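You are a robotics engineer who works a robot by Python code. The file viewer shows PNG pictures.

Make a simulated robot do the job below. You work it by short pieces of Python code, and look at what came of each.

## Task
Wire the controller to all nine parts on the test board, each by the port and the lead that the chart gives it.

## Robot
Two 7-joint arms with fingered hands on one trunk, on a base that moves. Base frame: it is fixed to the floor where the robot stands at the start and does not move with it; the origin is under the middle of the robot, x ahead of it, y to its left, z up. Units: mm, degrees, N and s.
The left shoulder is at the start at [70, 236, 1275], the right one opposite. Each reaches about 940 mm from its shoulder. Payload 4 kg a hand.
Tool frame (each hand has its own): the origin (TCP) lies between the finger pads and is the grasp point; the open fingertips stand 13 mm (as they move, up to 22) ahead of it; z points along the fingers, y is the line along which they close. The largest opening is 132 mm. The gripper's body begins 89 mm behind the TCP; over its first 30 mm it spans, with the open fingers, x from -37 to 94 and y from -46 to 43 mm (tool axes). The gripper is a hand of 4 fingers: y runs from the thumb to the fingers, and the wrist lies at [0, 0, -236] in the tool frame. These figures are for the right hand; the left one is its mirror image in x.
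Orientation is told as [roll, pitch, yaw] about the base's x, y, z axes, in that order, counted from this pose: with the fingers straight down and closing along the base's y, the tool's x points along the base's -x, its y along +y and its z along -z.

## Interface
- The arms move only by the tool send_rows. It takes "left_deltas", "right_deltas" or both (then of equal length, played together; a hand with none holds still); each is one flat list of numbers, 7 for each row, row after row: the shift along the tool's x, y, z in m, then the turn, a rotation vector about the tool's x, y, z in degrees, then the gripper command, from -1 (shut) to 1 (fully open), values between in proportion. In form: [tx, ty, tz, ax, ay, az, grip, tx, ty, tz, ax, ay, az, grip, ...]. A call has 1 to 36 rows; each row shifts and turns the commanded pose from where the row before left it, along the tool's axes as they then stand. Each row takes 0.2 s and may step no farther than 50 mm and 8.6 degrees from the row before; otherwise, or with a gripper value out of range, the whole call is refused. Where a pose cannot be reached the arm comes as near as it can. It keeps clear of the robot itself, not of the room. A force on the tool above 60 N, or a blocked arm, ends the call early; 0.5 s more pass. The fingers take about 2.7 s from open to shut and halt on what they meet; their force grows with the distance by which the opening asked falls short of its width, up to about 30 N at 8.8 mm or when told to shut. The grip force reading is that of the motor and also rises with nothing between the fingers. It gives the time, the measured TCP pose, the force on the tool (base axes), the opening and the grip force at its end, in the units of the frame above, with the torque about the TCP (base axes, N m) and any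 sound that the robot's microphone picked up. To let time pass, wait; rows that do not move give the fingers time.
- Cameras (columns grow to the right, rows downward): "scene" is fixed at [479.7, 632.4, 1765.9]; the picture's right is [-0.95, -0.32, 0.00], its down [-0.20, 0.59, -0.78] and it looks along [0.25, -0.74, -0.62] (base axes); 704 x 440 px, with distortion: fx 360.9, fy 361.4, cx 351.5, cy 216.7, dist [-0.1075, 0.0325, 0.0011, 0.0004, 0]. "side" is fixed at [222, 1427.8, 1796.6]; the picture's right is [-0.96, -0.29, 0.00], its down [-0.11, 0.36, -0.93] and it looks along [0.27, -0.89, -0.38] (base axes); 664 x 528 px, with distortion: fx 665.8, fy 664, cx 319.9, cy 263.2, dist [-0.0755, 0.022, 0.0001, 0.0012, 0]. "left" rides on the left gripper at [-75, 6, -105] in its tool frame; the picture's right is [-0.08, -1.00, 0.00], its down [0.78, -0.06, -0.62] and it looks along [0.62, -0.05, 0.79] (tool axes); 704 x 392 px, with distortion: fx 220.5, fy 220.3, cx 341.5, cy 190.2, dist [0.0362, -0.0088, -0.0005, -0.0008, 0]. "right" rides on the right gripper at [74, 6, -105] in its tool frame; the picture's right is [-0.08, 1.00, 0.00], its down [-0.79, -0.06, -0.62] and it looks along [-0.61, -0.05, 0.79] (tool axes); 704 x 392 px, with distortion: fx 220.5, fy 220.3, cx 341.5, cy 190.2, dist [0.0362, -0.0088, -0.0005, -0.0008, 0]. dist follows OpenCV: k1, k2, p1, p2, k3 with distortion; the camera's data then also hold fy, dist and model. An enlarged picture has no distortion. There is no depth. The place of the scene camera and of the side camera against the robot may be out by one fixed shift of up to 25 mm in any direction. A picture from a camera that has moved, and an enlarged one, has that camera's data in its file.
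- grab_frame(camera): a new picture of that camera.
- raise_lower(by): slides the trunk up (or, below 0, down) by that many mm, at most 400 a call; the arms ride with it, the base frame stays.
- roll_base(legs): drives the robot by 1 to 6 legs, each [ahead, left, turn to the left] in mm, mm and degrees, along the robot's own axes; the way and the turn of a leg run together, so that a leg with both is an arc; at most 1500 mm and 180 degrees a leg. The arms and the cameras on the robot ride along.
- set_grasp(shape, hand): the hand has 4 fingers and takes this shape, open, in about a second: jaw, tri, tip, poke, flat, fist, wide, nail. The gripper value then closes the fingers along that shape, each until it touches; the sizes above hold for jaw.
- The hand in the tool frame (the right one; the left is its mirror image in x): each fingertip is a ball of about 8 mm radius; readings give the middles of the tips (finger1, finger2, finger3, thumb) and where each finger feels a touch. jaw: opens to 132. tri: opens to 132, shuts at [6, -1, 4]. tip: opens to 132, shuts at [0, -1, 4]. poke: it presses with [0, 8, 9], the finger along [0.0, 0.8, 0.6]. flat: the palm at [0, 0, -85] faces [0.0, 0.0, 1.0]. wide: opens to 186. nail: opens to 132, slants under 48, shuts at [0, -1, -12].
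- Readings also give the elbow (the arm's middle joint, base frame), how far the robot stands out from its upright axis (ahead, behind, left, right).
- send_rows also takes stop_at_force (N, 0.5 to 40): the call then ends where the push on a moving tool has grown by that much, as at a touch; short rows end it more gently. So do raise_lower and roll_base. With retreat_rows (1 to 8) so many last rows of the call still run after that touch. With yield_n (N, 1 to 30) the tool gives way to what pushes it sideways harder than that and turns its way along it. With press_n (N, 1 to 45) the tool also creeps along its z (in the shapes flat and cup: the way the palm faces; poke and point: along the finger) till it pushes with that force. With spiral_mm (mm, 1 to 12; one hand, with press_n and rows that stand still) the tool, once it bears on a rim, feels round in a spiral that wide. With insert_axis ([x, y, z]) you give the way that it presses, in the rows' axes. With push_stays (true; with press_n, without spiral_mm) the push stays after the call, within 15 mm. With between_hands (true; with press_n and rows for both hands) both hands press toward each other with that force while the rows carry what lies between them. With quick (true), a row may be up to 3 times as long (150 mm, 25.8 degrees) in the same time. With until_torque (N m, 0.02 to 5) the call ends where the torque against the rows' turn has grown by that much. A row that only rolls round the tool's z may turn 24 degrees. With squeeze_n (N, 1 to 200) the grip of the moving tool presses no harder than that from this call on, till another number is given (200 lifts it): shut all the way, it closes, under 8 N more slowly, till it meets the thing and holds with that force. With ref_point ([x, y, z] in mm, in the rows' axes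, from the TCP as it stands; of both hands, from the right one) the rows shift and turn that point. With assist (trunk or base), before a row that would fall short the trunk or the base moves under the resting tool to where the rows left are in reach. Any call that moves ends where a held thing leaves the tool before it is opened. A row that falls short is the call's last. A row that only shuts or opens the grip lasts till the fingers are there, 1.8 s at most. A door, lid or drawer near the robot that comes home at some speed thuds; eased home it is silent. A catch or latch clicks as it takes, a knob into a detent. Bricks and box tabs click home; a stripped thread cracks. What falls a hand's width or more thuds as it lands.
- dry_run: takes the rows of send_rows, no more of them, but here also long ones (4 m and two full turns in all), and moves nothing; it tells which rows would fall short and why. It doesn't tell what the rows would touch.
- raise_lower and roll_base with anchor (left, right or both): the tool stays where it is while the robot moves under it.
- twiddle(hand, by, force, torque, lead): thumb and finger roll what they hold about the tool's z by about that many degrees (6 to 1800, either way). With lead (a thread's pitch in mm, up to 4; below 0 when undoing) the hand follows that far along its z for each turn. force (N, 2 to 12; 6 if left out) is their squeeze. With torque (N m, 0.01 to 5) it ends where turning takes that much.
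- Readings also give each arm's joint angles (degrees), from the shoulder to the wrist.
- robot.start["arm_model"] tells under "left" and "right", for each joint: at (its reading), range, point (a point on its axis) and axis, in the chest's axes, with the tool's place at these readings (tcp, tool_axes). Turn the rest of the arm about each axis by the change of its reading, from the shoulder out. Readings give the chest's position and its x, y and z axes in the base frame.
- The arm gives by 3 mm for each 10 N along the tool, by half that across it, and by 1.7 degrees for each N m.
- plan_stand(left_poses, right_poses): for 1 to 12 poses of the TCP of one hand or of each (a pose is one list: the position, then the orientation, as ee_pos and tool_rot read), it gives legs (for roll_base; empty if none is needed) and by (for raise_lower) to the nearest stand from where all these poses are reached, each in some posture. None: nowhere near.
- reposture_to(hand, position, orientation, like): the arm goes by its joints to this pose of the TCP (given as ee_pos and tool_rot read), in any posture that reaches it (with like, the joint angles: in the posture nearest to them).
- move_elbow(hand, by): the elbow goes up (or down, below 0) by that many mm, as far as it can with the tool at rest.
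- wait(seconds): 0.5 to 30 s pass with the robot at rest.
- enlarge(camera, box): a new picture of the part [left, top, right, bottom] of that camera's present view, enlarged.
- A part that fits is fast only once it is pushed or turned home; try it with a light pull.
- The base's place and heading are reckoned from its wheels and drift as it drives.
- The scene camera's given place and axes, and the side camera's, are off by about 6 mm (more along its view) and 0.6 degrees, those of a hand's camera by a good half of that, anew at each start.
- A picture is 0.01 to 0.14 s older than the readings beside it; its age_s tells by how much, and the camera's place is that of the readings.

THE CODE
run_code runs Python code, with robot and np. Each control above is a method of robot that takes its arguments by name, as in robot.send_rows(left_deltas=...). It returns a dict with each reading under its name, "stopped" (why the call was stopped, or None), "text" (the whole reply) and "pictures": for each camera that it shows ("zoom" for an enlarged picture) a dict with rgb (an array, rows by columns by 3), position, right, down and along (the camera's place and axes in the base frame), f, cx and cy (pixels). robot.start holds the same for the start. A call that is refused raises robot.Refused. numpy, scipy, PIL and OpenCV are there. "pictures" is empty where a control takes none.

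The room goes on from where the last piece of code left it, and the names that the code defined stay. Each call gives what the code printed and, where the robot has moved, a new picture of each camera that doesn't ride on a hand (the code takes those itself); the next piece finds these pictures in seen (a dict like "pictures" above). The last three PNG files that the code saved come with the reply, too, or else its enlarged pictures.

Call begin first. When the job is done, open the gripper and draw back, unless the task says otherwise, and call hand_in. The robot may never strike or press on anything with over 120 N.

Request:
begin()

```text
The code runs in /workdir/runs/start0.
time: 0.0
left_ee_pos: [404.2, 64.7, 1285.7]
left_tool_rot: [0.0, 0.1, 0.0]
left_ft_force: [0.7, -0.6, -0.3]
left_ft_torque: [-0.01, 0.01, -0.04]
left_grip_width: 131.8
left_finger_force: 0.1
left_shape: jaw
left_fingertips: [[-23.3, 73.9, 4.8], [0.3, 74.6, 5.4], [22.6, 74.2, 5.3], [0.3, -75.8, 4.5]]
left_joint angles: [152.3, 18.8, -109.1, 105.4, -78.3, 57.0, -97.6]
left_elbow: [235.5, 316.8, 1569.8]
right_ee_pos: [384.4, -296.8, 1306.1]
right_tool_rot: [0.0, 0.0, 0.0]
right_ft_force: [0.0, 0.1, 0.3]
right_ft_torque: [-0.03, -0.01, 0.0]
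right_grip_width: 131.7
right_finger_force: 0.0
right_shape: jaw
right_fingertips: [[23.1, 73.7, 4.3], [0.4, 73.7, 5.0], [-23.2, 74.1, 4.7], [-0.1, -74.8, 2.9]]
right_joint angles: [-1.1, 146.5, 32.1, 113.1, -81.2, 61.1, 46.5]
right_elbow: [100.4, -411.8, 1572.1]
trunk travel left (down, up): [-754.0, 186.0]
robot x, y, heading: [1.1, 0.6, 0.1]
stands out: [506.0, 288.0, 386.0, 496.0]
chest position: [3.9, -2.0, 1274.5]
chest axes: [[1.0, 0.0, -0.0024], [0.0, 1.0, 0.0007], [0.0024, -0.0007, 1.0]]
at 0 s; pictures: scene, side
```

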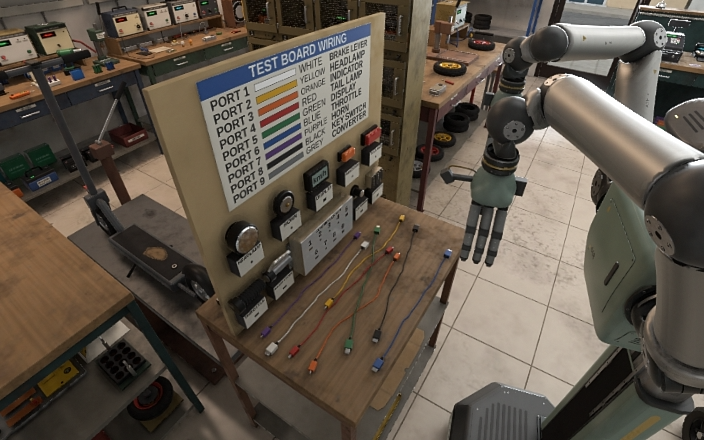

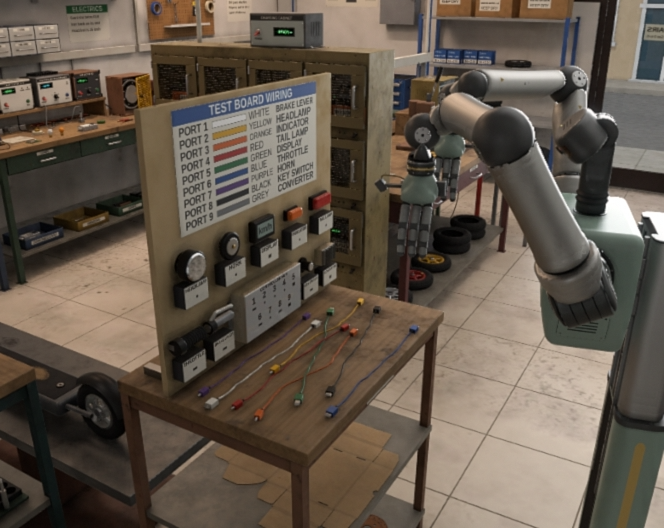

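```python
import json
print(robot.start.keys())
print(robot.start['arm_model'])
from PIL import Image
def save(p,name):
    Image.fromarray(np.asarray(p['rgb']).astype(np.uint8)).save(name)
r=robot.enlarge(camera='scene',box=[180,20,400,220]); print(r.keys()); print({k:v for k,v in r['pictures']['zoom'].items() if k!='rgb'}); save(r['pictures']['zoom'],'a.png')
r=robot.enlarge(camera='scene',box=[200,110,400,340]); save(r['pictures']['zoom'],'b.png')
r=robot.enlarge(camera='scene',box=[240,200,470,390]); save(r['pictures']['zoom'],'c.png')
```

```text
dict_keys(['stopped', 'text', 'time', 'left_ee_pos', 'left_tool_rot', 'left_ft_force', 'left_ft_torque', 'left_grip_width', 'left_finger_force', 'left_shape', 'left_fingertips', 'left_joint angles', 'left_elbow', 'right_ee_pos', 'right_tool_rot', 'right_ft_force', 'right_ft_torque', 'right_grip_width', 'right_finger_force', 'right_shape', 'right_fingertips', 'right_joint angles', 'right_elbow', 'trunk travel left (down, up)', 'robot x, y, heading', 'stands out', 'chest position', 'chest axes', 'pictures', 'arm_model'])
{'left': {'at': [152.29, 18.82, -109.11, 105.43, -78.29, 57.04, -97.61], 'range': [[-66.0, 170.0], [-23.0, 147.0], [-147.0, 147.0], [2.0, 144.0], [-84.0, 84.0], [-115.0, 115.0], [-172.0, 172.0]], 'point': [[67.0, 163.1, 0.3], [67.0, 236.4, 0.3], [112.7, 270.1, 87.7], [232.7, 320.6, 295.4], [333.4, 57.3, 291.5], [398.8, 66.0, 248.9], [398.9, 65.9, 193.9]], 'axis': [[0.0, -1.0, 0.0007], [-0.8864, 0.0003, 0.4629], [-0.4381, -0.3232, -0.8388], [0.7887, 0.3095, -0.5312], [-0.5371, -0.0737, -0.8403], [-0.1329, 0.9911, -0.002], [-0.0025, 0.0016, 1.0]], 'slides': [False, False, False, False, False, False, False], 'tcp': [399.4, 65.6, 12.6], 'tool_axes': [[-1.0, -0.0006, -0.0025], [-0.0006, 1.0, -0.0016], [0.0025, -0.0016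, -1.0]]}, 'right': {'at': [-1.1, 146.54, 32.11, 113.12, -81.16, 61.07, 46.5], 'range': [[-66.0, 170.0], [-23.0, 147.0], [-147.0, 147.0], [2.0, 144.0], [-84.0, 84.0], [-115.0, 115.0], [-172.0, 172.0]], 'point': [[67.0, -161.4, 0.5], [67.0, -234.6, 0.6], [68.5, -292.0, 87.6], [98.6, -412.0, 299.2], [327.5, -247.5, 306.7], [377.5, -294.9, 268.9], [377.7, -294.9, 213.9]], 'axis': [[0.0, -1.0, 0.0007], [-0.9999, 0.0, 0.0169], [0.0141, -0.5508, 0.8345], [-0.5235, 0.707, 0.4755], [0.3475, -0.3323, 0.8768], [0.6883, 0.7255, 0.0022], [0.0039, -0.0007, -1.0]], 'slides': [False, False, False, False, False, False, False], 'tcp': [378.4, -295.0, 32.6], 'tool_axes': [[-1.0, 0.0, -0.0039], [0.0, 1.0, -0.0007], [0.0039, -0.0007, -1.0]]}}
dict_keys(['stopped', 'text', '2.09 times; it has an f, cx and cy of its own', 'pictures'])
{'position': array([ 479.7,  632.4, 1765.9]), 'right': array([-0.9467, -0.322 ,  0.    ]), 'down': array([-0.2012,  0.5916, -0.7807]), 'along': array([ 0.2514, -0.7391, -0.6249]), 'f': 755.4, 'cx': 489.1, 'cy': 434.6, 'age_s': 0.06}
at 0 s; pictures: a.png, b.png, c.png
```

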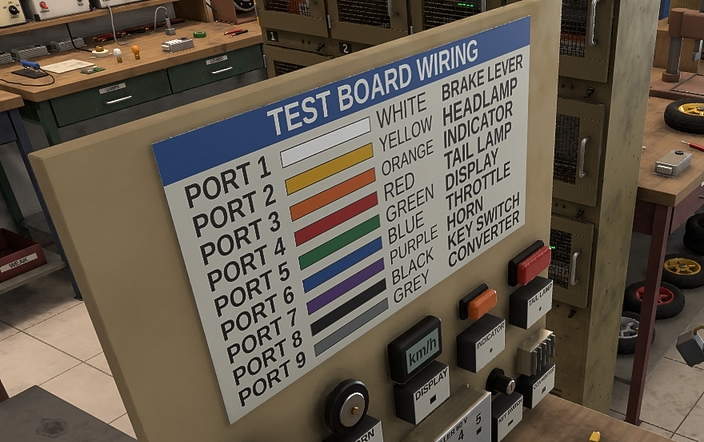

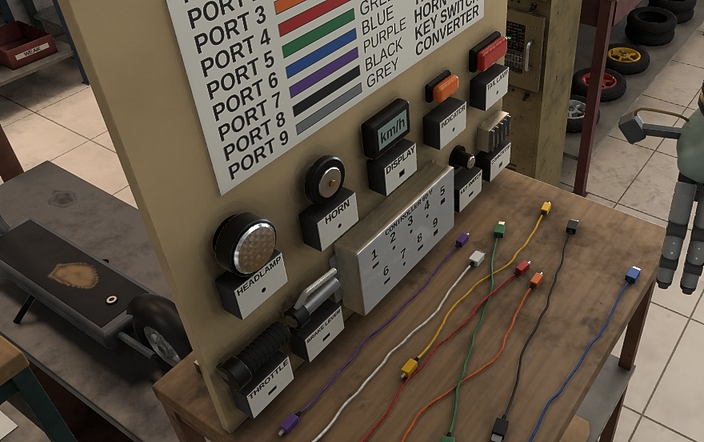

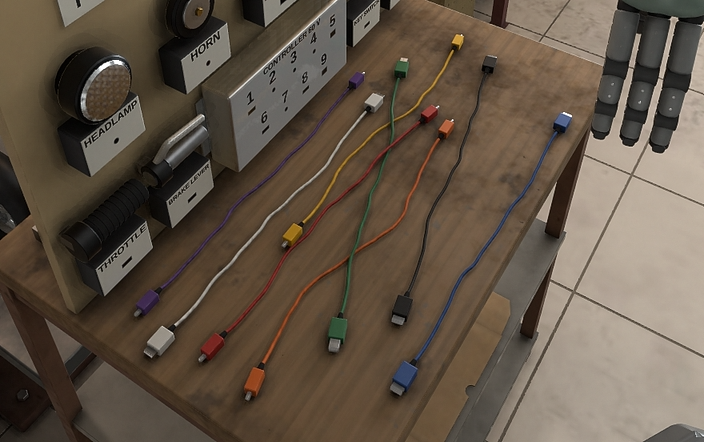

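```python
r=robot.enlarge(camera='side',box=[110,260,450,480]); save(r['pictures']['zoom'],'a.png')
r=robot.enlarge(camera='side',box=[160,180,350,390]); save(r['pictures']['zoom'],'b.png')
r=robot.enlarge(camera='scene',box=[330,140,470,280]); save(r['pictures']['zoom'],'c.png')
```

```text
at 0 s; pictures: a.png, b.png, c.png
```

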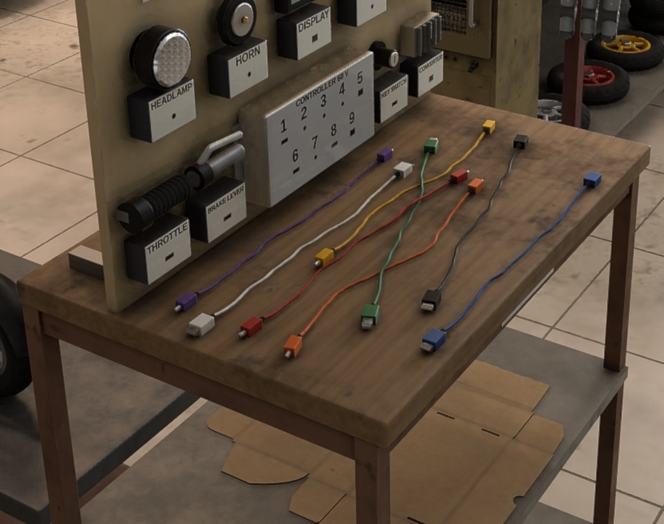

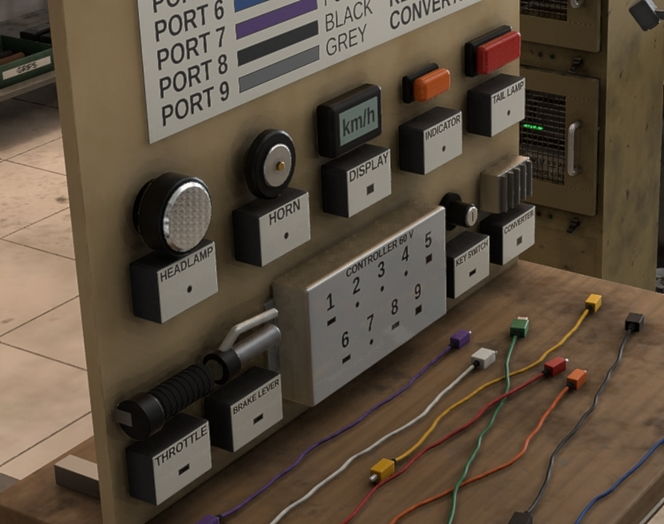

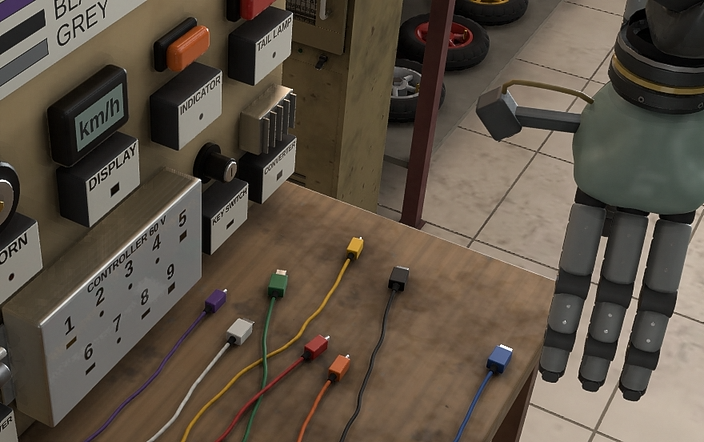

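```python
for c in ['left','right']:
    r=robot.grab_frame(camera=c); print(r.keys()); p=r['pictures'][c]; print({k:v for k,v in p.items() if k!='rgb'}); save(p,c+'.png')
```

```text
dict_keys(['stopped', 'text', 'taken', 'pictures'])
{'position': array([ 480.6,   69.7, 1390.6]), 'right': array([ 7.81e-02, -9.97e-01,  4.00e-04]), 'down': array([-0.7839, -0.0611,  0.618 ]), 'along': array([-0.616 , -0.0486, -0.7862]), 'f': 220.5, 'cx': 341.5, 'cy': 190.2, 'fy': 220.3, 'dist': array([ 0.0362, -0.0088, -0.0005, -0.0008,  0.    ]), 'model': 'radial', 'age_s': 0.039}
dict_keys(['stopped', 'text', 'taken', 'pictures'])
{'position': array([ 310.6, -289.6, 1408.7]), 'right': array([7.810e-02, 9.969e-01, 4.000e-04]), 'down': array([ 0.7852, -0.0618,  0.6163]), 'along': array([ 0.6144, -0.0478, -0.7875]), 'f': 220.5, 'cx': 341.5, 'cy': 190.2, 'fy': 220.3, 'dist': array([ 0.0362, -0.0088, -0.0005, -0.0008,  0.    ]), 'model': 'radial', 'age_s': 0.035}
at 0 s; pictures: left.png, right.png
```

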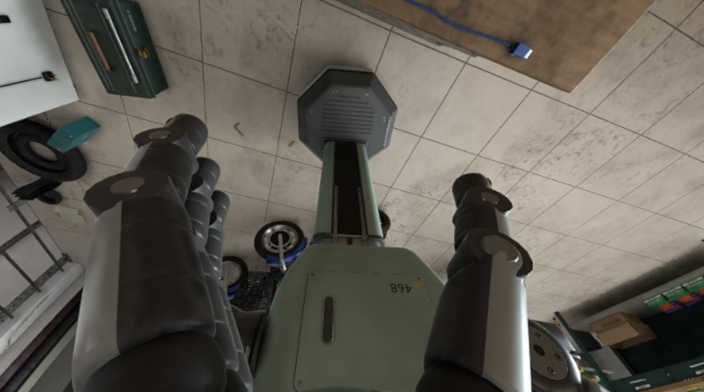

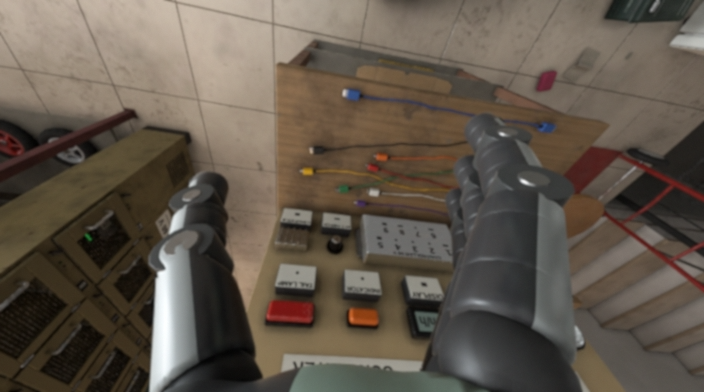

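```python
r=robot.enlarge(camera='side',box=[330,340,450,450]); save(r['pictures']['zoom'],'a.png')
r=robot.enlarge(camera='side',box=[110,390,450,528]); save(r['pictures']['zoom'],'b.png')
r=robot.enlarge(camera='scene',box=[330,280,500,440]); save(r['pictures']['zoom'],'c.png')
```

```text
at 0 s; pictures: a.png, b.png, c.png
```

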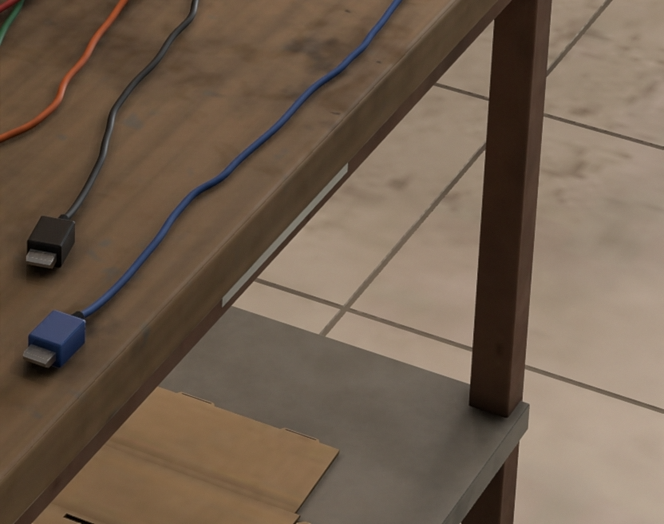

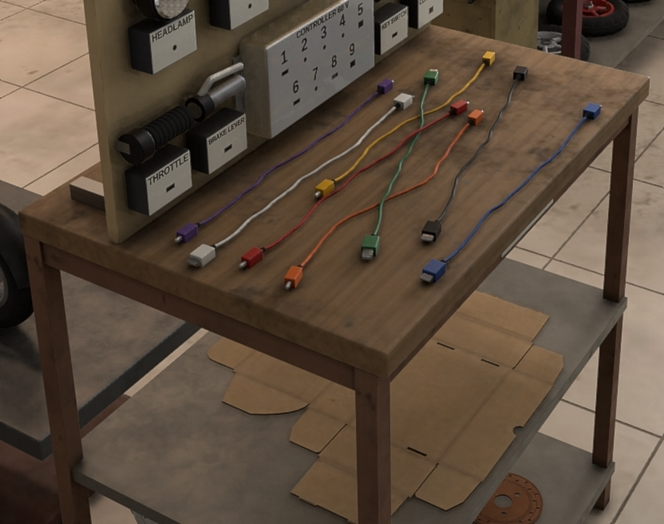

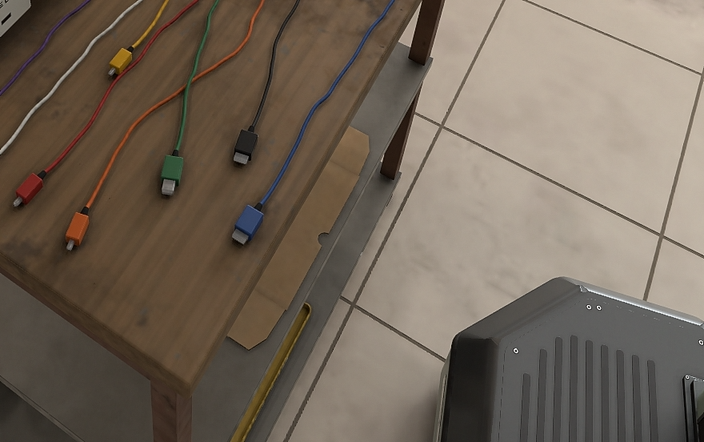

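```python
import cv2, time
from scipy.spatial.transform import Rotation as Rot
np.set_printoptions(precision=1,suppress=True,linewidth=160)
S=robot.start['pictures']
for k in S: print(k,{a:b for a,b in S[k].items() if a!='rgb'})
def Kd(p):
    K=np.array([[p['f'],0,p['cx']],[0,p.get('fy',p['f']),p['cy']],[0,0,1.]])
    d=np.array(p.get('dist',np.zeros(5)),float)
    return K,d
def Rc(p):
    M=np.array([p['right'],p['down'],p['along']],float).T
    u,s,vt=np.linalg.svd(M); return u@vt
def ray(p,uv):
    K,d=Kd(p)
    n=cv2.undistortPointsIter(np.array([[uv]],float),K,d,None,None,(cv2.TERM_CRITERIA_COUNT|cv2.TERM_CRITERIA_EPS,50,1e-9))[0,0]
    v=Rc(p)@np.array([n[0],n[1],1.]); return np.array(p['position'],float),v/np.linalg.norm(v)
def proj(p,X):
    K,d=Kd(p); X=np.atleast_2d(np.array(X,float))
    Xc=(X-np.array(p['position']))@Rc(p)
    uv,_=cv2.projectPoints(Xc,np.zeros(3),np.zeros(3),K,d); return uv[:,0,:].squeeze()
def tri(obs):
    A=np.zeros((3,3));b=np.zeros(3);rs=[]
    for p,uv in obs:
        o,v=ray(p,uv);M=np.eye(3)-np.outer(v,v);A+=M;b+=M@o;rs.append((o,M))
    X=np.linalg.solve(A,b); return X,[round(float(np.linalg.norm(M@(X-o))),1) for o,M in rs]
def onz(p,uv,z):
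    o,v=ray(p,uv); return o+v*(z-o[2])/v[2]
sc,sd=S['scene'],S['side']
for n,a,b in [('tab FL',(355,424),(308,455)),('tab FR',(463,229),(444,312)),('tab BL',(196,310),(119,380)),('board TL',(152,88),(141,108)),('board TR',(385,12),(331,73)),('board BL',(235,338),(170,396)),('blue R',(447,253),(414,329)),('blue L',(377,364),(332,412)),('yellow R',(402,218),(360,301)),('purple L',(266,332),(204,391))]:
    print(n,*tri([(sc,a),(sd,b)]))
```

```text
scene {'position': array([ 479.7,  632.4, 1765.9]), 'right': array([-0.9, -0.3,  0. ]), 'down': array([-0.2,  0.6, -0.8]), 'along': array([ 0.3, -0.7, -0.6]), 'f': 360.9, 'cx': 351.5, 'cy': 216.7, 'fy': 361.4, 'dist': array([-0.1,  0. ,  0. ,  0. ,  0. ]), 'model': 'radial', 'age_s': 0.06}
right {'position': array([ 310.6, -289.6, 1408.7]), 'right': array([0.1, 1. , 0. ]), 'down': array([ 0.8, -0.1,  0.6]), 'along': array([ 0.6, -0. , -0.8]), 'f': 220.5, 'cx': 341.5, 'cy': 190.2, 'fy': 220.3, 'dist': array([ 0., -0., -0., -0.,  0.]), 'model': 'radial', 'age_s': 0.035}
left {'position': array([ 480.6,   69.7, 1390.6]), 'right': array([ 0.1, -1. ,  0. ]), 'down': array([-0.8, -0.1,  0.6]), 'along': array([-0.6, -0. , -0.8]), 'f': 220.5, 'cx': 341.5, 'cy': 190.2, 'fy': 220.3, 'dist': array([ 0., -0., -0., -0.,  0.]), 'model': 'radial', 'age_s': 0.039}
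side {'position': array([ 222. , 1427.8, 1796.6]), 'right': array([-1. , -0.3,  0. ]), 'down': array([-0.1,  0.4, -0.9]), 'along': array([ 0.3, -0.9, -0.4]), 'f': 665.8, 'cx': 319.9, 'cy': 263.2, 'fy': 664.0, 'dist': array([-0.1,  0. ,  0. ,  0. ,  0. ]), 'model': 'radial', 'age_s': 0.073}
tab FL [584.  311.2 871.5] [3.4, 3.4]
tab FR [ 402.7 -532.4  843. ] [5.5, 5.5]
tab BL [1157.8  152.1  858.1] [3.8, 3.8]
board TL [ 995.4  178.6 1574. ] [4.4, 4.4]
board TR [ 771.6 -516.2 1590.2] [7.1, 7.1]
board BL [975.6 205.7 878.8] [3.6, 3.6]
blue R [ 457.6 -324.6  881.9] [5.6, 5.6]
blue L [576.3 149.5 878. ] [3.2, 3.2]
yellow R [ 651.9 -459.4  885.8] [7.8, 7.8]
purple L [904.3 157.8 877.6] [5.3, 5.3]
at 0 s; pictures: none, as the robot has not moved
```

```python
r=robot.enlarge(camera='right',box=[250,30,620,240]); save(r['pictures']['zoom'],'a.png')
r=robot.enlarge(camera='scene',box=[60,180,300,440]); save(r['pictures']['zoom'],'b.png')
r=robot.enlarge(camera='side',box=[0,280,260,528]); save(r['pictures']['zoom'],'c.png')
```

```text
at 0 s; pictures: a.png, b.png, c.png
```

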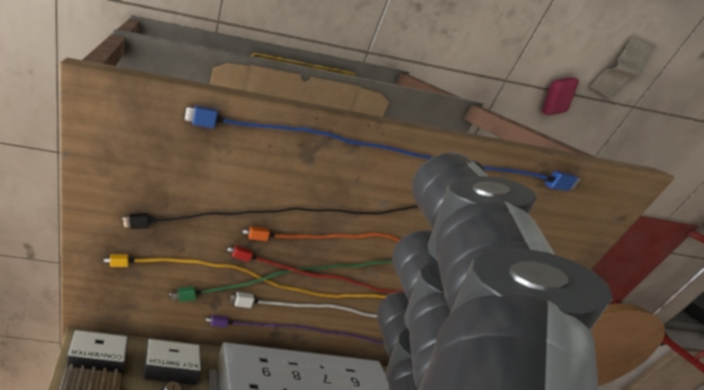

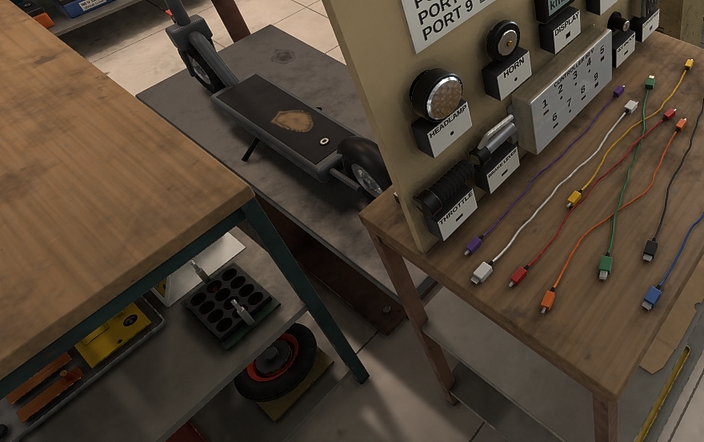

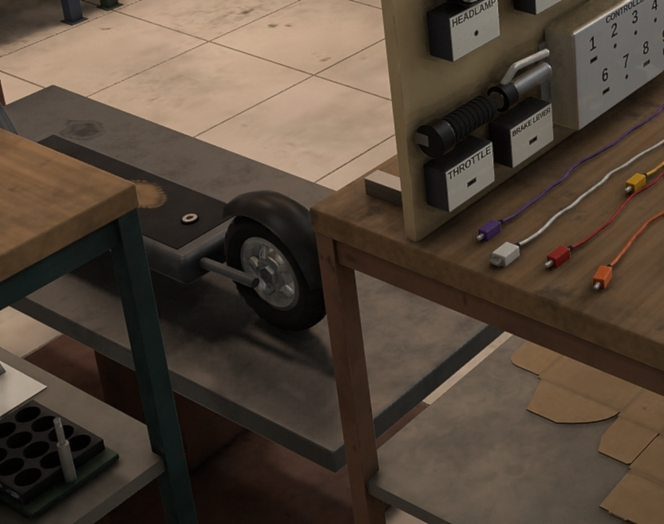

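```python
zA=robot.enlarge(camera='scene',box=[200,110,400,340])['pictures']['zoom']
zB=robot.enlarge(camera='side',box=[160,180,350,390])['pictures']['zoom']
pts={'headlamp':((263,291),(191,288)),'horn':((340,226),(286,235)),'display':((403,176),(370,189)),'indicator':((454,134),(444,149)),'tail':((498,97),(509,114)),'throttle':((271,397),(183,468)),'brake':((325,336),(257,419)),'key':((471,195),(471,271)),'conv':((501,164),(519,239)),'p1':((376,266),(331,318)),'p5':((443,202),(429,258)),'p6':((388,283),(346,359)),'p9':((436,233),(418,310))}
W={}
for n,(a,b) in pts.items():
    X,e=tri([(zA,a),(zB,b)]); W[n]=X; print(n,X,e)
d=W['headlamp']-W['tail']; print(np.degrees(np.arctan2(d[0],d[1])), np.linalg.norm(d))
```

```text
headlamp [ 920.3  123.8 1122.9] [4.3, 4.3]
horn [ 885.8  -30.4 1120.5] [5.9, 5.9]
display [ 842.4 -168.  1126.3] [7.2, 7.2]
indicator [ 800.6 -302.  1132.4] [6.7, 6.7]
tail [ 762.5 -445.7 1134. ] [7.2, 7.2]
throttle [920.5 164.1 944.4] [6.0, 6.0]
brake [906.   25.3 927.8] [4.9, 4.9]
key [ 792.3 -381.3  942. ] [7.8, 7.8]
conv [ 765.5 -508.4  938. ] [7.9, 7.9]
p1 [ 856.   -73.  1008.8] [6.5, 6.5]
p5 [ 810.2 -269.2 1004.4] [6.5, 6.5]
p6 [850.5 -99.1 946.7] [7.0, 7.0]
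p9 [ 818.1 -250.   943.4] [6.9, 6.9]
15.49294963971363 591.0393467838218
at 0 s; pictures: 016_zoom.png, 017_zoom.png
```

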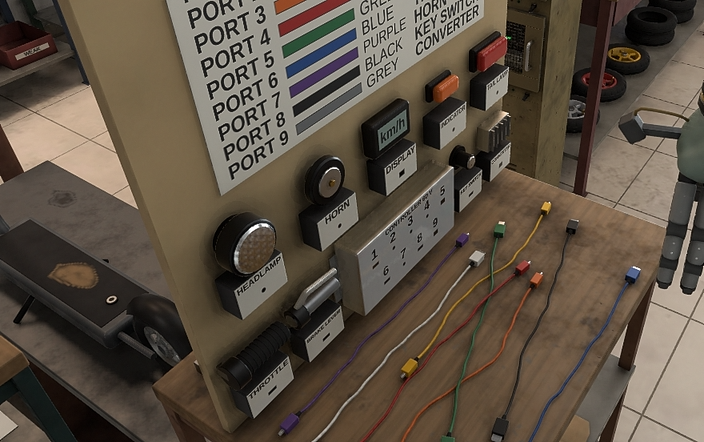

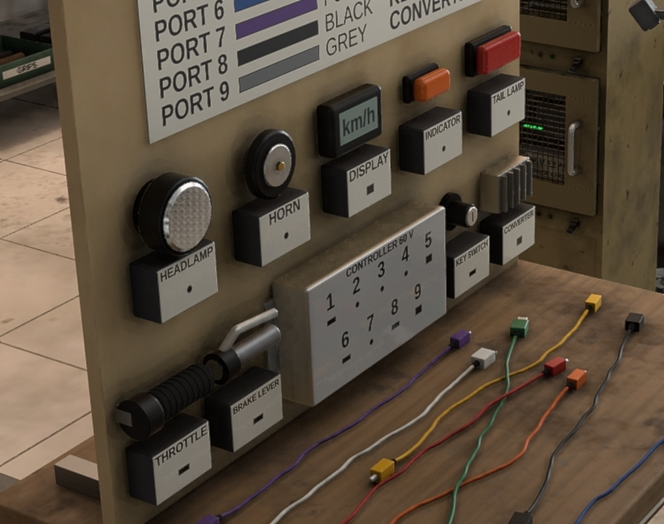

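```python
R0=np.diag([-1.,1,-1])
def R_from(rpy): return Rot.from_euler('xyz',rpy,degrees=True).as_matrix()@R0
def rpy_from(R): return Rot.from_matrix(R@R0.T).as_euler('xyz',degrees=True)
ST=dict(robot.start)
GR={'left':1.0,'right':1.0}
def upd(r):
    global ST
    if 'left_ee_pos' in r or 'right_ee_pos' in r: ST={**ST,**r}
    return r
def pose(h): return np.array(ST[h+'_ee_pos'],float),R_from(ST[h+'_tool_rot'])
def mkrows(p0,Ra,p1,Rb,g,step=40,astep=7,n=None):
    rv=Rot.from_matrix(Ra.T@Rb).as_rotvec()
    if n is None: n=max(1,int(np.ceil(max(np.linalg.norm(p1-p0)/step,np.degrees(np.linalg.norm(rv))/astep))))
    rows=[];R=Ra.copy();dR=Rot.from_rotvec(rv/n).as_matrix()
    for i in range(n):
        t=R.T@((p1-p0)/n)/1000
        rows.append([*t,*np.degrees(rv/n),g]); R=R@dR
    return rows
def flat(rows): return [float(x) for r in rows for x in r]
def show(h):
    print(h,'pos',np.array(ST[h+'_ee_pos']),'rot',np.array(ST[h+'_tool_rot']),'F',np.array(ST[h+'_ft_force']),'w',ST[h+'_grip_width'],'gf',ST[h+'_finger_force'],'q',np.array(ST[h+'_joint angles']),'elb',np.array(ST[h+'_elbow']),'stop',ST.get('stopped'))
def look(c,box=None,name=None):
    if box is None: p=robot.grab_frame(camera=c)['pictures'][c]
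    else: p=robot.enlarge(camera=c,box=[int(round(b)) for b in box])['pictures']['zoom']
    if name: save(p,name)
    return p
r=upd(robot.set_grasp(shape='tip',hand='left')); print(r['text'])
r=upd(robot.set_grasp(shape='nail',hand='right')); print(r['text'])
look('left',None,'a.png');look('right',None,'b.png')
```

```text
time: 0.9
left_ee_pos: [404.4, 64.4, 1286.1]
left_tool_rot: [0.0, 0.2, 0.0]
left_ft_force: [-0.5, 1.3, -0.1]
left_ft_torque: [-0.02, -0.01, -0.04]
left_grip_width: 131.9
left_finger_force: 0.1
left_shape: tip
left_fingertips: [[-23.5, 100.5, -10.1], [0.3, 74.6, 5.4], [23.8, 100.2, -10.1], [-0.5, -75.6, 3.6]]
left_joint angles: [152.3, 18.7, -109.2, 105.2, -78.4, 57.2, -97.8]
left_elbow: [235.7, 320.1, 1566.3]
right_ee_pos: [384.5, -297.1, 1306.2]
right_tool_rot: [0.1, 0.1, 0.0]
right_ft_force: [0.1, 0.0, -0.3]
right_ft_torque: [-0.03, 0.03, -0.02]
right_grip_width: 131.7
right_finger_force: 0.1
right_shape: jaw
right_fingertips: [[23.1, 73.7, 4.3], [0.4, 73.7, 5.0], [-23.2, 74.1, 4.7], [-0.1, -74.8, 2.9]]
right_joint angles: [-1.1, 146.6, 32.0, 113.0, -81.2, 61.1, 46.3]
right_elbow: [100.4, -411.8, 1572.1]
trunk travel left (down, up): [-754.0, 186.0]
robot x, y, heading: [1.1, 0.6, 0.1]
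stands out: [506.0, 288.0, 385.0, 495.0]
chest position: [3.9, -2.0, 1274.5]
chest axes: [[1.0, 0.0, -0.0023], [0.0, 1.0, 0.0007], [0.0023, -0.0007, 1.0]]
time: 1.8
left_ee_pos: [404.4, 64.4, 1286.1]
left_tool_rot: [0.0, 0.2, 0.0]
left_ft_force: [0.2, 0.3, 0.2]
left_ft_torque: [0.02, 0.02, 0.01]
left_grip_width: 131.9
left_finger_force: 0.0
left_shape: tip
left_fingertips: [[-23.4, 103.4, -12.4], [0.3, 74.6, 5.4], [22.8, 102.5, -12.2], [-0.2, -76.1, 4.5]]
left_joint angles: [152.3, 18.7, -109.2, 105.3, -78.4, 57.2, -97.8]
left_elbow: [235.7, 320.1, 1566.3]
right_ee_pos: [384.5, -297.1, 1306.2]
right_tool_rot: [0.1, 0.1, 0.0]
right_ft_force: [-0.5, 0.1, 0.2]
right_ft_torque: [0.01, 0.0, -0.01]
right_grip_width: 131.8
right_finger_force: 0.1
right_shape: nail
right_fingertips: [[22.9, 99.7, -10.0], [0.4, 73.7, 5.0], [-23.2, 99.4, -10.0], [-0.1, -76.3, 4.2]]
right_joint angles: [-1.1, 146.6, 32.0, 113.0, -81.2, 61.1, 46.3]
right_elbow: [100.4, -411.8, 1572.1]
trunk travel left (down, up): [-754.0, 186.0]
robot x, y, heading: [1.1, 0.6, 0.1]
stands out: [506.0, 288.0, 385.0, 495.0]
chest position: [3.9, -2.0, 1274.5]
chest axes: [[1.0, 0.0, -0.0024], [0.0, 1.0, 0.0007], [0.0024, -0.0007, 1.0]]
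at 2 s; pictures: scene, side, a.png, b.png
```

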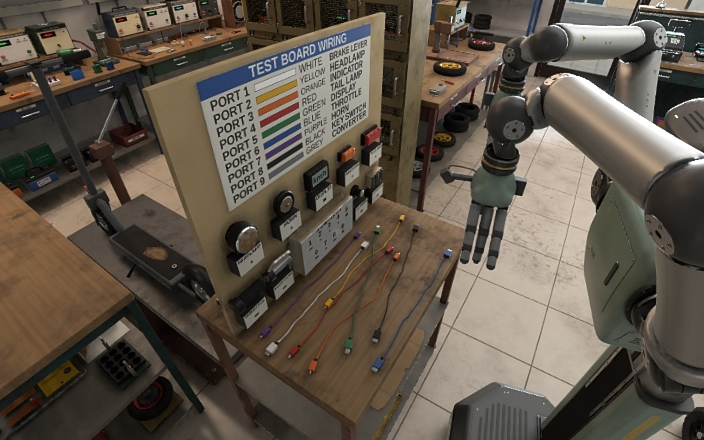

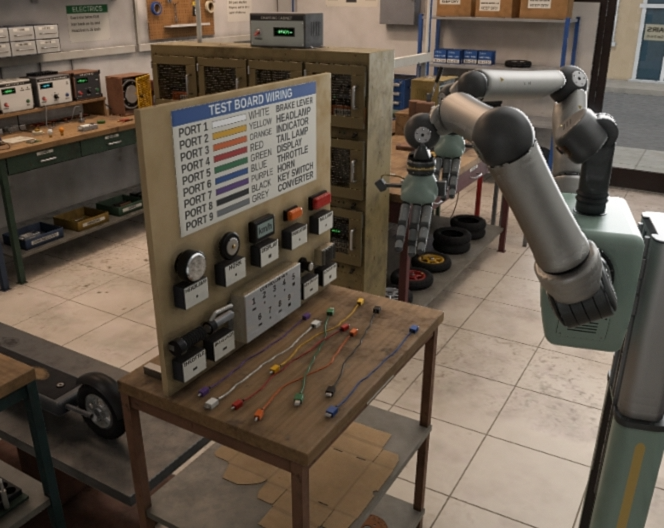

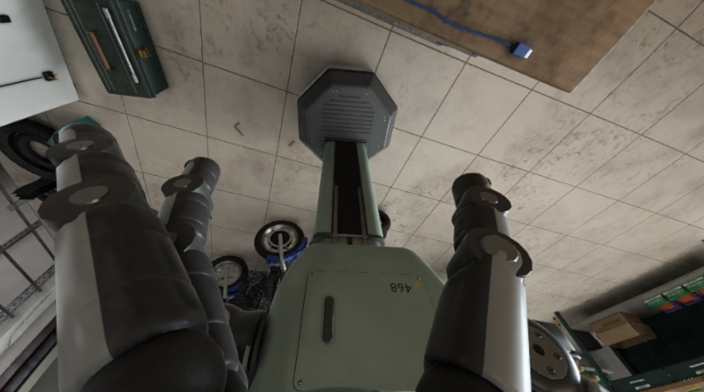

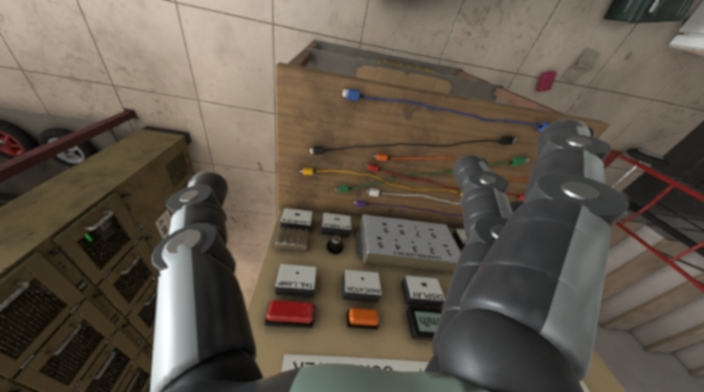

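```python
AM=robot.start['arm_model']
from scipy.optimize import least_squares
def fk(h,q,full=False):
    m=AM[h];R=np.eye(3);t=np.zeros(3);pts=[]
    for i in range(7):
        a=np.array(m['axis'][i]);a=a/np.linalg.norm(a);p=np.array(m['point'][i])
        pts.append(R@p+t)
        Ri=Rot.from_rotvec(a*np.radians(q[i]-m['at'][i])).as_matrix()
        t=t+R@(p-Ri@p);R=R@Ri
    P=R@np.array(m['tcp'])+t;Rt=R@np.array(m['tool_axes']).T
    return (P,Rt,pts) if full else (P,Rt)
def chest(): return np.array(ST['chest position']),np.array(ST['chest axes']).T
def ik(h,P,R,q0,wq=0.02,margin=4):
    rg=np.array(AM[h]['range']);lo=rg[:,0]+margin;hi=rg[:,1]-margin
    q0=np.clip(q0,lo+.01,hi-.01)
    def f(q):
        p,r=fk(h,q); return np.r_[p-P,np.degrees(Rot.from_matrix(r.T@R).as_rotvec())*3,wq*(q-q0)]
    s=least_squares(f,q0,bounds=(lo,hi),max_nfev=60); return s.x,np.linalg.norm(s.fun[:6])
for h in ['left','right']:
    c,A=chest();P,R=fk(h,ST[h+'_joint angles']);print(c+A@P,rpy_from(A@R),ST[h+'_ee_pos'])
    P,R,pts=fk(h,np.zeros(7),True);print(P,R,np.array(pts))
def Rg(h,yaw,th,roll=0):
    # camera-up grasp: plug points along heading yaw, hand leans th from the vertical, finger side lifted by roll
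    if h=='left': Rl=Rot.from_euler('x',roll,degrees=True).as_matrix()@Rot.from_euler('y',-th,degrees=True).as_matrix()@R0
    else: Rl=Rot.from_euler('x',-roll,degrees=True).as_matrix()@Rot.from_euler('y',-th,degrees=True).as_matrix()@Rot.from_euler('z',180,degrees=True).as_matrix()@R0
    return Rot.from_euler('z',yaw,degrees=True).as_matrix()@Rl
rng=np.random.default_rng(0)
def allik(h,P,R,n=12):
    rg=np.array(AM[h]['range']);out=[]
    for i in range(n):
        q,e=ik(h,P,R,rng.uniform(rg[:,0],rg[:,1]),wq=0.002)
        if e<1: out.append(q)
    return out
for nm,P,yaw in [('ins',(780,0,-330),0),('insup',(780,295,-150),0),('pickR',(600,-200,-395),-90),('pickL',(600,330,-395),90)]:
    print(nm)
    for q in allik('left',np.array(P),Rg('left',yaw,50),8): print(q, fk('left',q,True)[2][3])
```

```text
[ 403.2   63.7 1286.2] [0.  0.1 0. ] [404.4, 64.4, 1286.1]
[  69.2  235.8 -942.1] [[-0.  1.  0.]
 [ 1.  0. -0.]
 [-0.  0. -1.]] [[  67.   163.1    0.3]
 [  67.   236.4    0.2]
 [  67.2  236.3 -104. ]
 [  99.2  236.2 -347.1]
 [  68.4  236.  -627.3]
 [  68.7  236.  -705.8]
 [  68.8  235.9 -760.8]]
[ 382.6 -297.5 1306.3] [ 0.  -0.1  0. ] [384.5, -297.1, 1306.2]
[  69.2 -235.2 -941.8] [[-0.  1.  0.]
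 [ 1.  0. -0.]
 [-0.  0. -1.]] [[  67.  -161.4    0.5]
 [  67.  -234.6    0.6]
 [  67.3 -234.7 -103.6]
 [  99.1 -234.9 -346.7]
 [  68.4 -235.1 -627. ]
 [  68.6 -235.1 -705.5]
 [  68.7 -235.1 -760.5]]
ins
[  99.3   -2.8 -132.7   67.6  -39.6  -24.4 -104.9] [411.6 196.4  36.2]
[  68.7   11.   -77.5   67.8  -38.4  -55.2 -160.2] [ 393.   272.4 -118.4]
[  68.2   11.   -76.6   67.9  -37.9  -55.6 -161.3] [ 391.9  272.6 -121.3]
[  79.3    9.4  -94.2   66.6  -43.6  -46.  -140.9] [408.5 262.  -65.8]
insup
[  77.8   45.7  -59.5   85.2  -63.7  -36.1 -161. ] [326.5 466.1 -39.3]
[ 60.7 -19.   25.1  82.1  75.9 -67.6  -7.7] [ 371.5  135.9 -137.1]
[  85.8   47.7  -72.7   86.1  -59.7  -31.1 -155.9] [323.1 473.   -8.6]
[  90.2   48.2  -79.6   86.5  -57.5  -28.7 -153.4] [321.5 474.8   7.4]
[ 53.5  21.3  -4.4  82.1 -75.8 -67.8 168. ] [ 346.8  360.3 -167.2]
pickR
[ 43.9 -19.    2.7  41.3 -69.8 -54.   78.8] [ 318.2  124.6 -214.4]
[ 43.9 -19.    2.7  41.3 -69.8 -54.   78.8] [ 318.2  124.6 -214.4]
[  80.1    3.4 -113.1   60.3  -18.1   24.8  161.4] [408.3 228.3 -71.2]
[ 45.8 -15.4  -7.2  40.5 -70.8 -44.6  85.5] [ 328.7  140.4 -209.4]
pickL
at 2 s; pictures: none, as the robot has not moved
```

```python
def _prep(h):
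    m=AM[h];ax=np.array(m['axis']);ax/=np.linalg.norm(ax,axis=1)[:,None]
    Ks=[np.array([[0,-a[2],a[1]],[a[2],0,-a[0]],[-a[1],a[0],0]]) for a in ax]
    return ax,np.array(m['point']),Ks,[k@k for k in Ks],np.array(m['at']),np.array(m['tcp']),np.array(m['tool_axes']).T,np.array(m['range'])
PR={h:_prep(h) for h in AM}
I3=np.eye(3)
def fkj(h,q):
    ax,pt,Ks,K2,at,tcp,ta,rg=PR[h];R=I3;t=np.zeros(3);P=np.zeros((7,3));A=np.zeros((7,3));d=np.radians(q-at)
    for i in range(7):
        P[i]=R@pt[i]+t;A[i]=R@ax[i]
        Ri=I3+np.sin(d[i])*Ks[i]+(1-np.cos(d[i]))*K2[i]
        t=t+R@(pt[i]-Ri@pt[i]);R=R@Ri
    p=R@tcp+t
    J=np.vstack([np.cross(A,p-P).T,A.T*200])
    return p,R@ta,J,P
def rotv(M):
    v=np.array([M[2,1]-M[1,2],M[0,2]-M[2,0],M[1,0]-M[0,1]])/2;s=np.linalg.norm(v);c=(np.trace(M)-1)/2
    return v if s<1e-9 else v/s*np.arctan2(s,c)
def ikf(h,P,R,q,it=40,center=0.0):
    rg=PR[h][7];q=np.array(q,float);mid=rg.mean(1);hw=(rg[:,1]-rg[:,0])/2
    for k in range(it):
        p,r,J,_=fkj(h,q);e=np.r_[P-p,200*rotv(R@r.T)]
        Ji=J.T@np.linalg.inv(J@J.T+100*np.eye(6))
        dq=np.degrees(Ji@e)
        if center and k<it-5:
            m=np.minimum(q-rg[:,0],rg[:,1]-q);g=-np.sign(q-mid)*np.exp(-m/15)
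            dq+=center*(np.eye(7)-Ji@J)@g
        mx=np.abs(dq).max()
        if mx>25:dq*=25/mx
        q=np.clip(q+dq,rg[:,0],rg[:,1])
        if not center and np.linalg.norm(e)<0.05:break
    p,r,J,_=fkj(h,q);e=np.r_[P-p,200*rotv(R@r.T)]
    return q,np.linalg.norm(e),np.minimum(q-rg[:,0],rg[:,1]-q).min()
def bestik(h,P,R,n=6,all=False):
    rg=PR[h][7];out=[]
    for i in range(n):
        q,e,m=ikf(h,np.array(P,float),R,rng.uniform(rg[:,0]*.7,rg[:,1]*.8),it=50,center=15)
        if e<1.5: out.append((m,q))
    out.sort(key=lambda x:-x[0])
    if all: return out
    return out[0] if out else (-1,None)
t=time.time()
for D in [760,840]:
  for H in [1275,1400]:
    print('D',D,'H',H)
    for nm,P,yaw in [('ins-lo',(D-22,0,945),0),('ins-R',(D-22,-210,935),0),('ins-L',(D-22,345,935),0),('insupL',(D-22,295,1125),0),('insupR',(D-22,-295,1125),0),('pickR near board',(D-70,-120,880),-90),('pickR mid',(D-180,-330,880),-90),('pickR front',(D-340,-250,880),-100),('pickL near',(D-70,330,880),90),('pickL front',(D-340,240,880),90)]:
        m,q=bestik('left',np.array(P)-[0,0,H],Rg('left',yaw,50)); print('  ',nm,round(m),q)
print(time.time()-t)
```

```text
D 760 H 1275
   ins-lo 35 [  79.3   12.5  -94.4   77.3  -49.5  -51.2 -132.8]
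   ins-R -1 None
   ins-L 43 [ 23.2  20.7   3.1  89.5 -37.7 -56.3 129.5]
   insupL 33 [ 109.3   52.2 -106.5   98.5  -50.9  -23.7 -139.4]
   insupR -1 None
   pickR near board 20 [  76.3   -2.8 -108.9   27.5  -30.3   46.8  144.2]
   pickR mid 3 [ 71.3 -19.9 -97.5  30.1 -34.5  23.5 145.9]
   pickR front 30 [ 55.5   7.2 -78.   84.1 -49.3  -5.2 138.1]
   pickL near 17 [ 57.9   0.3 -61.   24.7  54.  -97.6 153.8]
   pickL front 2 [ 101.2   -9.7 -144.5  100.7  -82.2   13.5    8.6]
D 760 H 1400
   ins-lo 30 [  72.5    7.1 -109.    64.8  -28.6  -46.8 -138.4]
   ins-R -1 None
   ins-L 38 [ 21.6  30.3 -19.   76.1 -19.3 -36.6 133.9]
   insupL 28 [ 26.7   5.3  10.2  97.1 -30.8 -72.7 112.1]
   insupR -1 None
   pickR near board -1 None
   pickR mid -1 None
   pickR front 17 [ 29.7  -5.5 -46.6  59.2 -59.5 -22.   95.3]
   pickL near -1 None
   pickL front -1 None
D 840 H 1275
   ins-lo 26 [  84.     3.2 -104.    54.3  -40.3  -34.5 -137.8]
   ins-R -1 None
   ins-L 41 [ 36.3  17.6  -1.4  69.4 -27.5 -51.5 117.8]
   insupL 32 [ 51.    9.2   6.7  78.3 -43.6 -77.  125.9]
   insupR -1 None
   pickR near board -1 None
   pickR mid -1 None
   pickR front 25 [ 62.1   1.7 -79.2  65.1 -50.2   6.9 132.2]
   pickL near -1 None
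   pickL front -1 None
D 840 H 1400
   ins-lo 18 [  71.1   -5.4 -111.4   33.9  -24.8  -28.4 -144.6]
   ins-R -1 None
   ins-L 42 [ 35.8  19.4 -13.8  52.  -17.4 -31.9 118. ]
   insupL 40 [ 40.3  16.9  -5.8  76.2 -32.9 -60.4 128.2]
   insupR -1 None
   pickR near board -1 None
   pickR mid -1 None
   pickR front 16 [ 56.4  -7.2 -90.3  41.  -39.8  18.8 121.9]
   pickL near -1 None
   pickL front -1 None
4.238938331604004
at 2 s; pictures: none, as the robot has not moved
```

```python
for D in [700]:
  for H in [1100,1200,1275]:
    print('D',D,'H',H)
    for nm,P,yaw in [('ins-lo',(D-22,0,945),0),('ins-loR',(D-22,-100,1005),0),('ins-lo far',(D-120,0,945),0),('ins-L',(D-22,345,935),0),('insupL',(D-22,295,1125),0),('insupM',(D-22,0,1125),0),('pickR near board',(D-60,-120,880),-90),('pickR mid',(D-150,-330,880),-90),('pickR front',(D-340,-200,880),-100),('pickL near',(D-70,330,880),90),('pickL mid',(D-170,130,880),90),('pickL front',(D-340,240,880),90),('pick back',(D-200,100,880),180),('pick -135',(D-200,100,880),-135),('pick 135',(D-200,100,880),135)]:
        m,q=bestik('left',np.array(P)-[0,0,H],Rg('left',yaw,50),n=10); print('  ',nm,round(m),q, None if q is None else fkj('left',q)[3][3]+[0,0,H])
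```

```text
D 700 H 1100
   ins-lo 20 [ 119.2    7.4 -115.7   97.1  -64.2  -23.7  -91.1] [ 377.   253.1 1259.2]
   ins-loR 15 [ 124.5   -8.3 -113.4   80.4  -66.8  -11.5  -90.6] [ 353.3  157.6 1283.2]
   ins-lo far 18 [ 131.7    2.2 -119.9  116.6  -66.   -20.5  -67.9] [ 336.9  222.7 1320.7]
   ins-L 29 [ 109.    65.9 -105.6  110.1  -51.   -25.6 -143.2] [ 230.   541.1 1147.6]
   insupL 12 [ -29.8  134.6   47.8  104.   -54.5   -0.9 -124.5] [ 214.3  467.5 1315.9]
   insupM 19 [ 139.1    6.4 -115.1   88.8  -64.8   -0.3  -97.6] [ 304.5  247.3 1355.4]
   pickR near board 27 [ 83.7  15.  -79.4  65.1 -56.2  22.5 145. ] [ 409.2  296.5 1069.3]
   pickR mid 13 [ 78.9  -9.8 -72.7  58.  -55.3   3.3 151.2] [ 399.8  147.6 1045.1]
   pickR front 4 [ 119.2    8.2 -127.1  117.5    1.     4.9 -168. ] [ 379.2  261.6 1253.8]
   pickL near -1 None None
   pickL mid -1 None None
   pickL front 10 [ 135.2   -9.4 -135.1  128.5  -73.9   33.5   15. ] [ 321.2  158.2 1325.9]
   pick back -1 None None
   pick -135 21 [ 109.6   27.3 -126.1   78.2  -55.3   72.   104.5] [ 374.6  373.4 1191.1]
   pick 135 -1 None None
D 700 H 1200
   ins-lo 29 [ 42.5   6.5 -57.4  97.   47.9 -86.3  99.7] [315.3 249.4 955.6]
   ins-loR 20 [ 52.6  -3.1 -56.5  88.8  10.  -93.  136.5] [ 352.3  191.5 1004.7]
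   ins-lo far 16 [ 48.5  19.7 -73.1 116.7  30.2 -98.5 134. ] [326.  325.1 984.1]
   ins-L 16 [ 26.6  -6.5  32.6 107.1 -49.8 -80.7 107. ] [246.7 213.5 902.2]
   insupL 23 [ 125.4   55.9 -111.3  109.7  -60.7  -18.4 -129.5] [ 251.6  507.8 1318.2]
   insupM 20 [ 129.4    7.2 -115.8   95.7  -63.9  -12.9  -92.2] [ 344.1  252.  1411.5]
   pickR near board -1 None None
   pickR mid 12 [ 70.4 -10.9 -77.5  52.3 -48.4   3.6 142.8] [ 385.4  140.6 1094.8]
   pickR front 19 [ 57.2  17.1 -74.1 108.8 -55.2 -11.2 153.2] [ 358.5  309.3 1023.2]
   pickL near -1 None None
   pickL mid -1 None None
   pickL front 7 [ 115.9  -11.2 -139.7  121.2  -76.9   21.7   20.7] [ 380.1  149.3 1326.9]
   pick back -1 None None
   pick -135 22 [  97.5   25.1 -124.9   71.6  -55.1   66.    98.2] [ 392.1  360.3 1225.7]
   pick 135 -1 None None
D 700 H 1275
   ins-lo 34 [ 37.5  11.1 -57.6  94.5  22.4 -77.7 126.3] [ 291.4  277.2 1011.4]
   ins-loR 22 [ 48.7  -0.8 -63.4  85.5  18.9 -85.5 134.5] [ 337.3  203.2 1057.3]
   ins-lo far 26 [ 45.9  21.7 -80.4 111.5  31.6 -89.3 139.4] [ 311.2  336.1 1047.1]
   ins-L 32 [ 14.3  23.5   6.3 102.  -45.7 -57.4 139.5] [176.1 377.9 975.7]
   insupL 26 [ 107.4   59.6 -100.6  111.6  -57.9  -28.5 -134.8] [ 261.7  520.4 1330.7]
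   insupM 20 [ 120.1    7.3 -115.9   97.2  -64.   -22.9  -90.9] [ 374.7  252.6 1438.6]
   pickR near board 6 [ 48.7 -16.9  23.8  34.6 -70.8 -67.5  65.4] [ 338.8  147.3 1075.6]
   pickR mid 9 [ 66.5 -13.9 -85.6  43.1 -40.6   9.7 139.3] [ 370.7  122.4 1147. ]
   pickR front 29 [ 53.   17.7 -81.2 102.1 -46.3 -10.6 143. ] [ 342.1  312.6 1074.8]
   pickL near -1 None None
   pickL mid -1 None None
   pickL front -1 None None
   pick back -1 None None
   pick -135 21 [  88.6   21.1 -125.9   62.6  -54.    64.7   93.1] [ 399.8  337.6 1249.6]
   pick 135 -1 None None
at 2 s; pictures: none, as the robot has not moved
```

```python
def send(h,rows,**kw):
    r=None
    for i in range(0,len(rows),36):
        r=upd(robot.send_rows(**{h+'_deltas':flat(rows[i:i+36])},**kw))
        GR[h]=rows[min(i+35,len(rows)-1)][6]
        if r['stopped']: print('STOPPED',r['stopped']); break
    return r
def dry(h,rows):
    r=robot.dry_run(**{h+'_deltas':flat(rows[:36])}); return r
def goto(h,p,R=None,g=None,step=40,astep=7,check=True,**kw):
    p0,Ra=pose(h);R=Ra if R is None else R;g=GR[h] if g is None else g
    rows=mkrows(p0,Ra,np.array(p,float),R,g,step,astep)
    r=send(h,rows,**kw)
    p1,R1=pose(h);e=np.linalg.norm(p1-p);ea=np.degrees(np.linalg.norm(rotv(R@R1.T)))
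    if check and (e>3 or ea>2): print('OFF by',round(e,1),round(ea,1),r['text'].split('time:')[0])
    return r
p0,Ra=pose('left')
r=dry('left',mkrows(p0,Ra,np.array([300,260,1290.]),Ra,1)); print(r)
p0,Ra=pose('right')
r=dry('right',mkrows(p0,Ra,np.array([380,-330,1100.]),R_from([0,-35,0]),1)); print(r)
r=upd(robot.roll_base(legs=[[0,0,-15.5],[0,57,0]])); print(r['text'])
```

```text
{'stopped': None, 'text': 'left hand would fall short: row 5, 6 (row 5: joint 1, 5 at its end (1 is at the shoulder); short by 20.0 mm and 0.0 degrees; another posture of the arm reaches the last pose; with assist the robot looks for a place from which the rows are in reach)\nleft fingertips at the last pose, as now bent (base frame): [[323.0, 363.0, 1301.0], [300.0, 334.0, 1284.0], [277.0, 363.0, 1301.0], [300.0, 184.0, 1285.0]]', 'left hand would fall short': 'row 5, 6 (row 5: joint 1, 5 at its end (1 is at the shoulder); short by 20.0 mm and 0.0 degrees; another posture of the arm reaches the last pose; with assist the robot looks for a place from which the rows are in reach)', 'left fingertips at the last pose, as now bent (base frame)': [[323.0, 363.0, 1301.0], [300.0, 334.0, 1284.0], [277.0, 363.0, 1301.0], [300.0, 184.0, 1285.0]], 'pictures': {}}
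{'stopped': None, 'text': 'right hand would fall short: row 4, 5, 6 (row 4: joint 4 at its end (1 is at the shoulder); short by 18.0 mm and 3.0 degrees; the last pose is in reach with the trunk moved by -200.0 mm; with assist the robot looks for a place from which the rows are in reach)\nright fingertips at the last pose, as now bent (base frame): [[355.0, -229.0, 1094.0], [382.0, -255.0, 1095.0], [392.0, -229.0, 1120.0], [381.0, -405.0, 1096.0]]', 'right hand would fall short': 'row 4, 5, 6 (row 4: joint 4 at its end (1 is at the shoulder); short by 18.0 mm and 3.0 degrees; the last pose is in reach with the trunk moved by -200.0 mm; with assist the robot looks for a place from which the rows are in reach)', 'right fingertips at the last pose, as now bent (base frame)': [[355.0, -229.0, 1094.0], [382.0, -255.0, 1095.0], [392.0, -229.0, 1120.0], [381.0, -405.0, 1096.0]], 'pictures': {}}
time: 4.3
left_ee_pos: [424.4, 14.3, 1285.8]
left_tool_rot: [-0.2, 0.2, -15.3]
left_ft_force: [-0.1, 0.3, 0.3]
left_ft_torque: [-0.04, 0.0, 0.02]
left_grip_width: 131.9
left_finger_force: 0.0
left_shape: tip
left_fingertips: [[-23.4, 103.4, -12.4], [0.3, 74.6, 5.4], [22.8, 102.5, -12.2], [-0.2, -76.1, 4.5]]
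left_joint angles: [152.3, 18.8, -109.2, 105.4, -78.3, 57.1, -97.7]
left_elbow: [327.3, 301.7, 1573.0]
right_ee_pos: [308.6, -329.3, 1305.6]
right_tool_rot: [0.0, 0.2, -15.3]
right_ft_force: [-0.1, 0.4, -0.4]
right_ft_torque: [0.01, 0.01, -0.01]
right_grip_width: 131.7
right_finger_force: 0.0
right_shape: nail
right_fingertips: [[22.6, 102.5, -12.9], [0.4, 73.7, 5.0], [-23.1, 103.0, -13.9], [-0.1, -76.3, 4.2]]
right_joint angles: [-1.1, 146.6, 32.1, 113.1, -81.2, 61.1, 46.4]
right_elbow: [4.1, -369.0, 1572.1]
trunk travel left (down, up): [-754.0, 186.0]
robot x, y, heading: [14.9, 57.9, -15.3]
stands out: [506.0, 288.0, 391.0, 491.0]
chest position: [18.2, 57.0, 1273.4]
chest axes: [[0.9645, -0.2641, -0.0023], [0.2641, 0.9645, -0.0022], [0.0028, 0.0015, 1.0]]
at 4 s; pictures: scene, side
```

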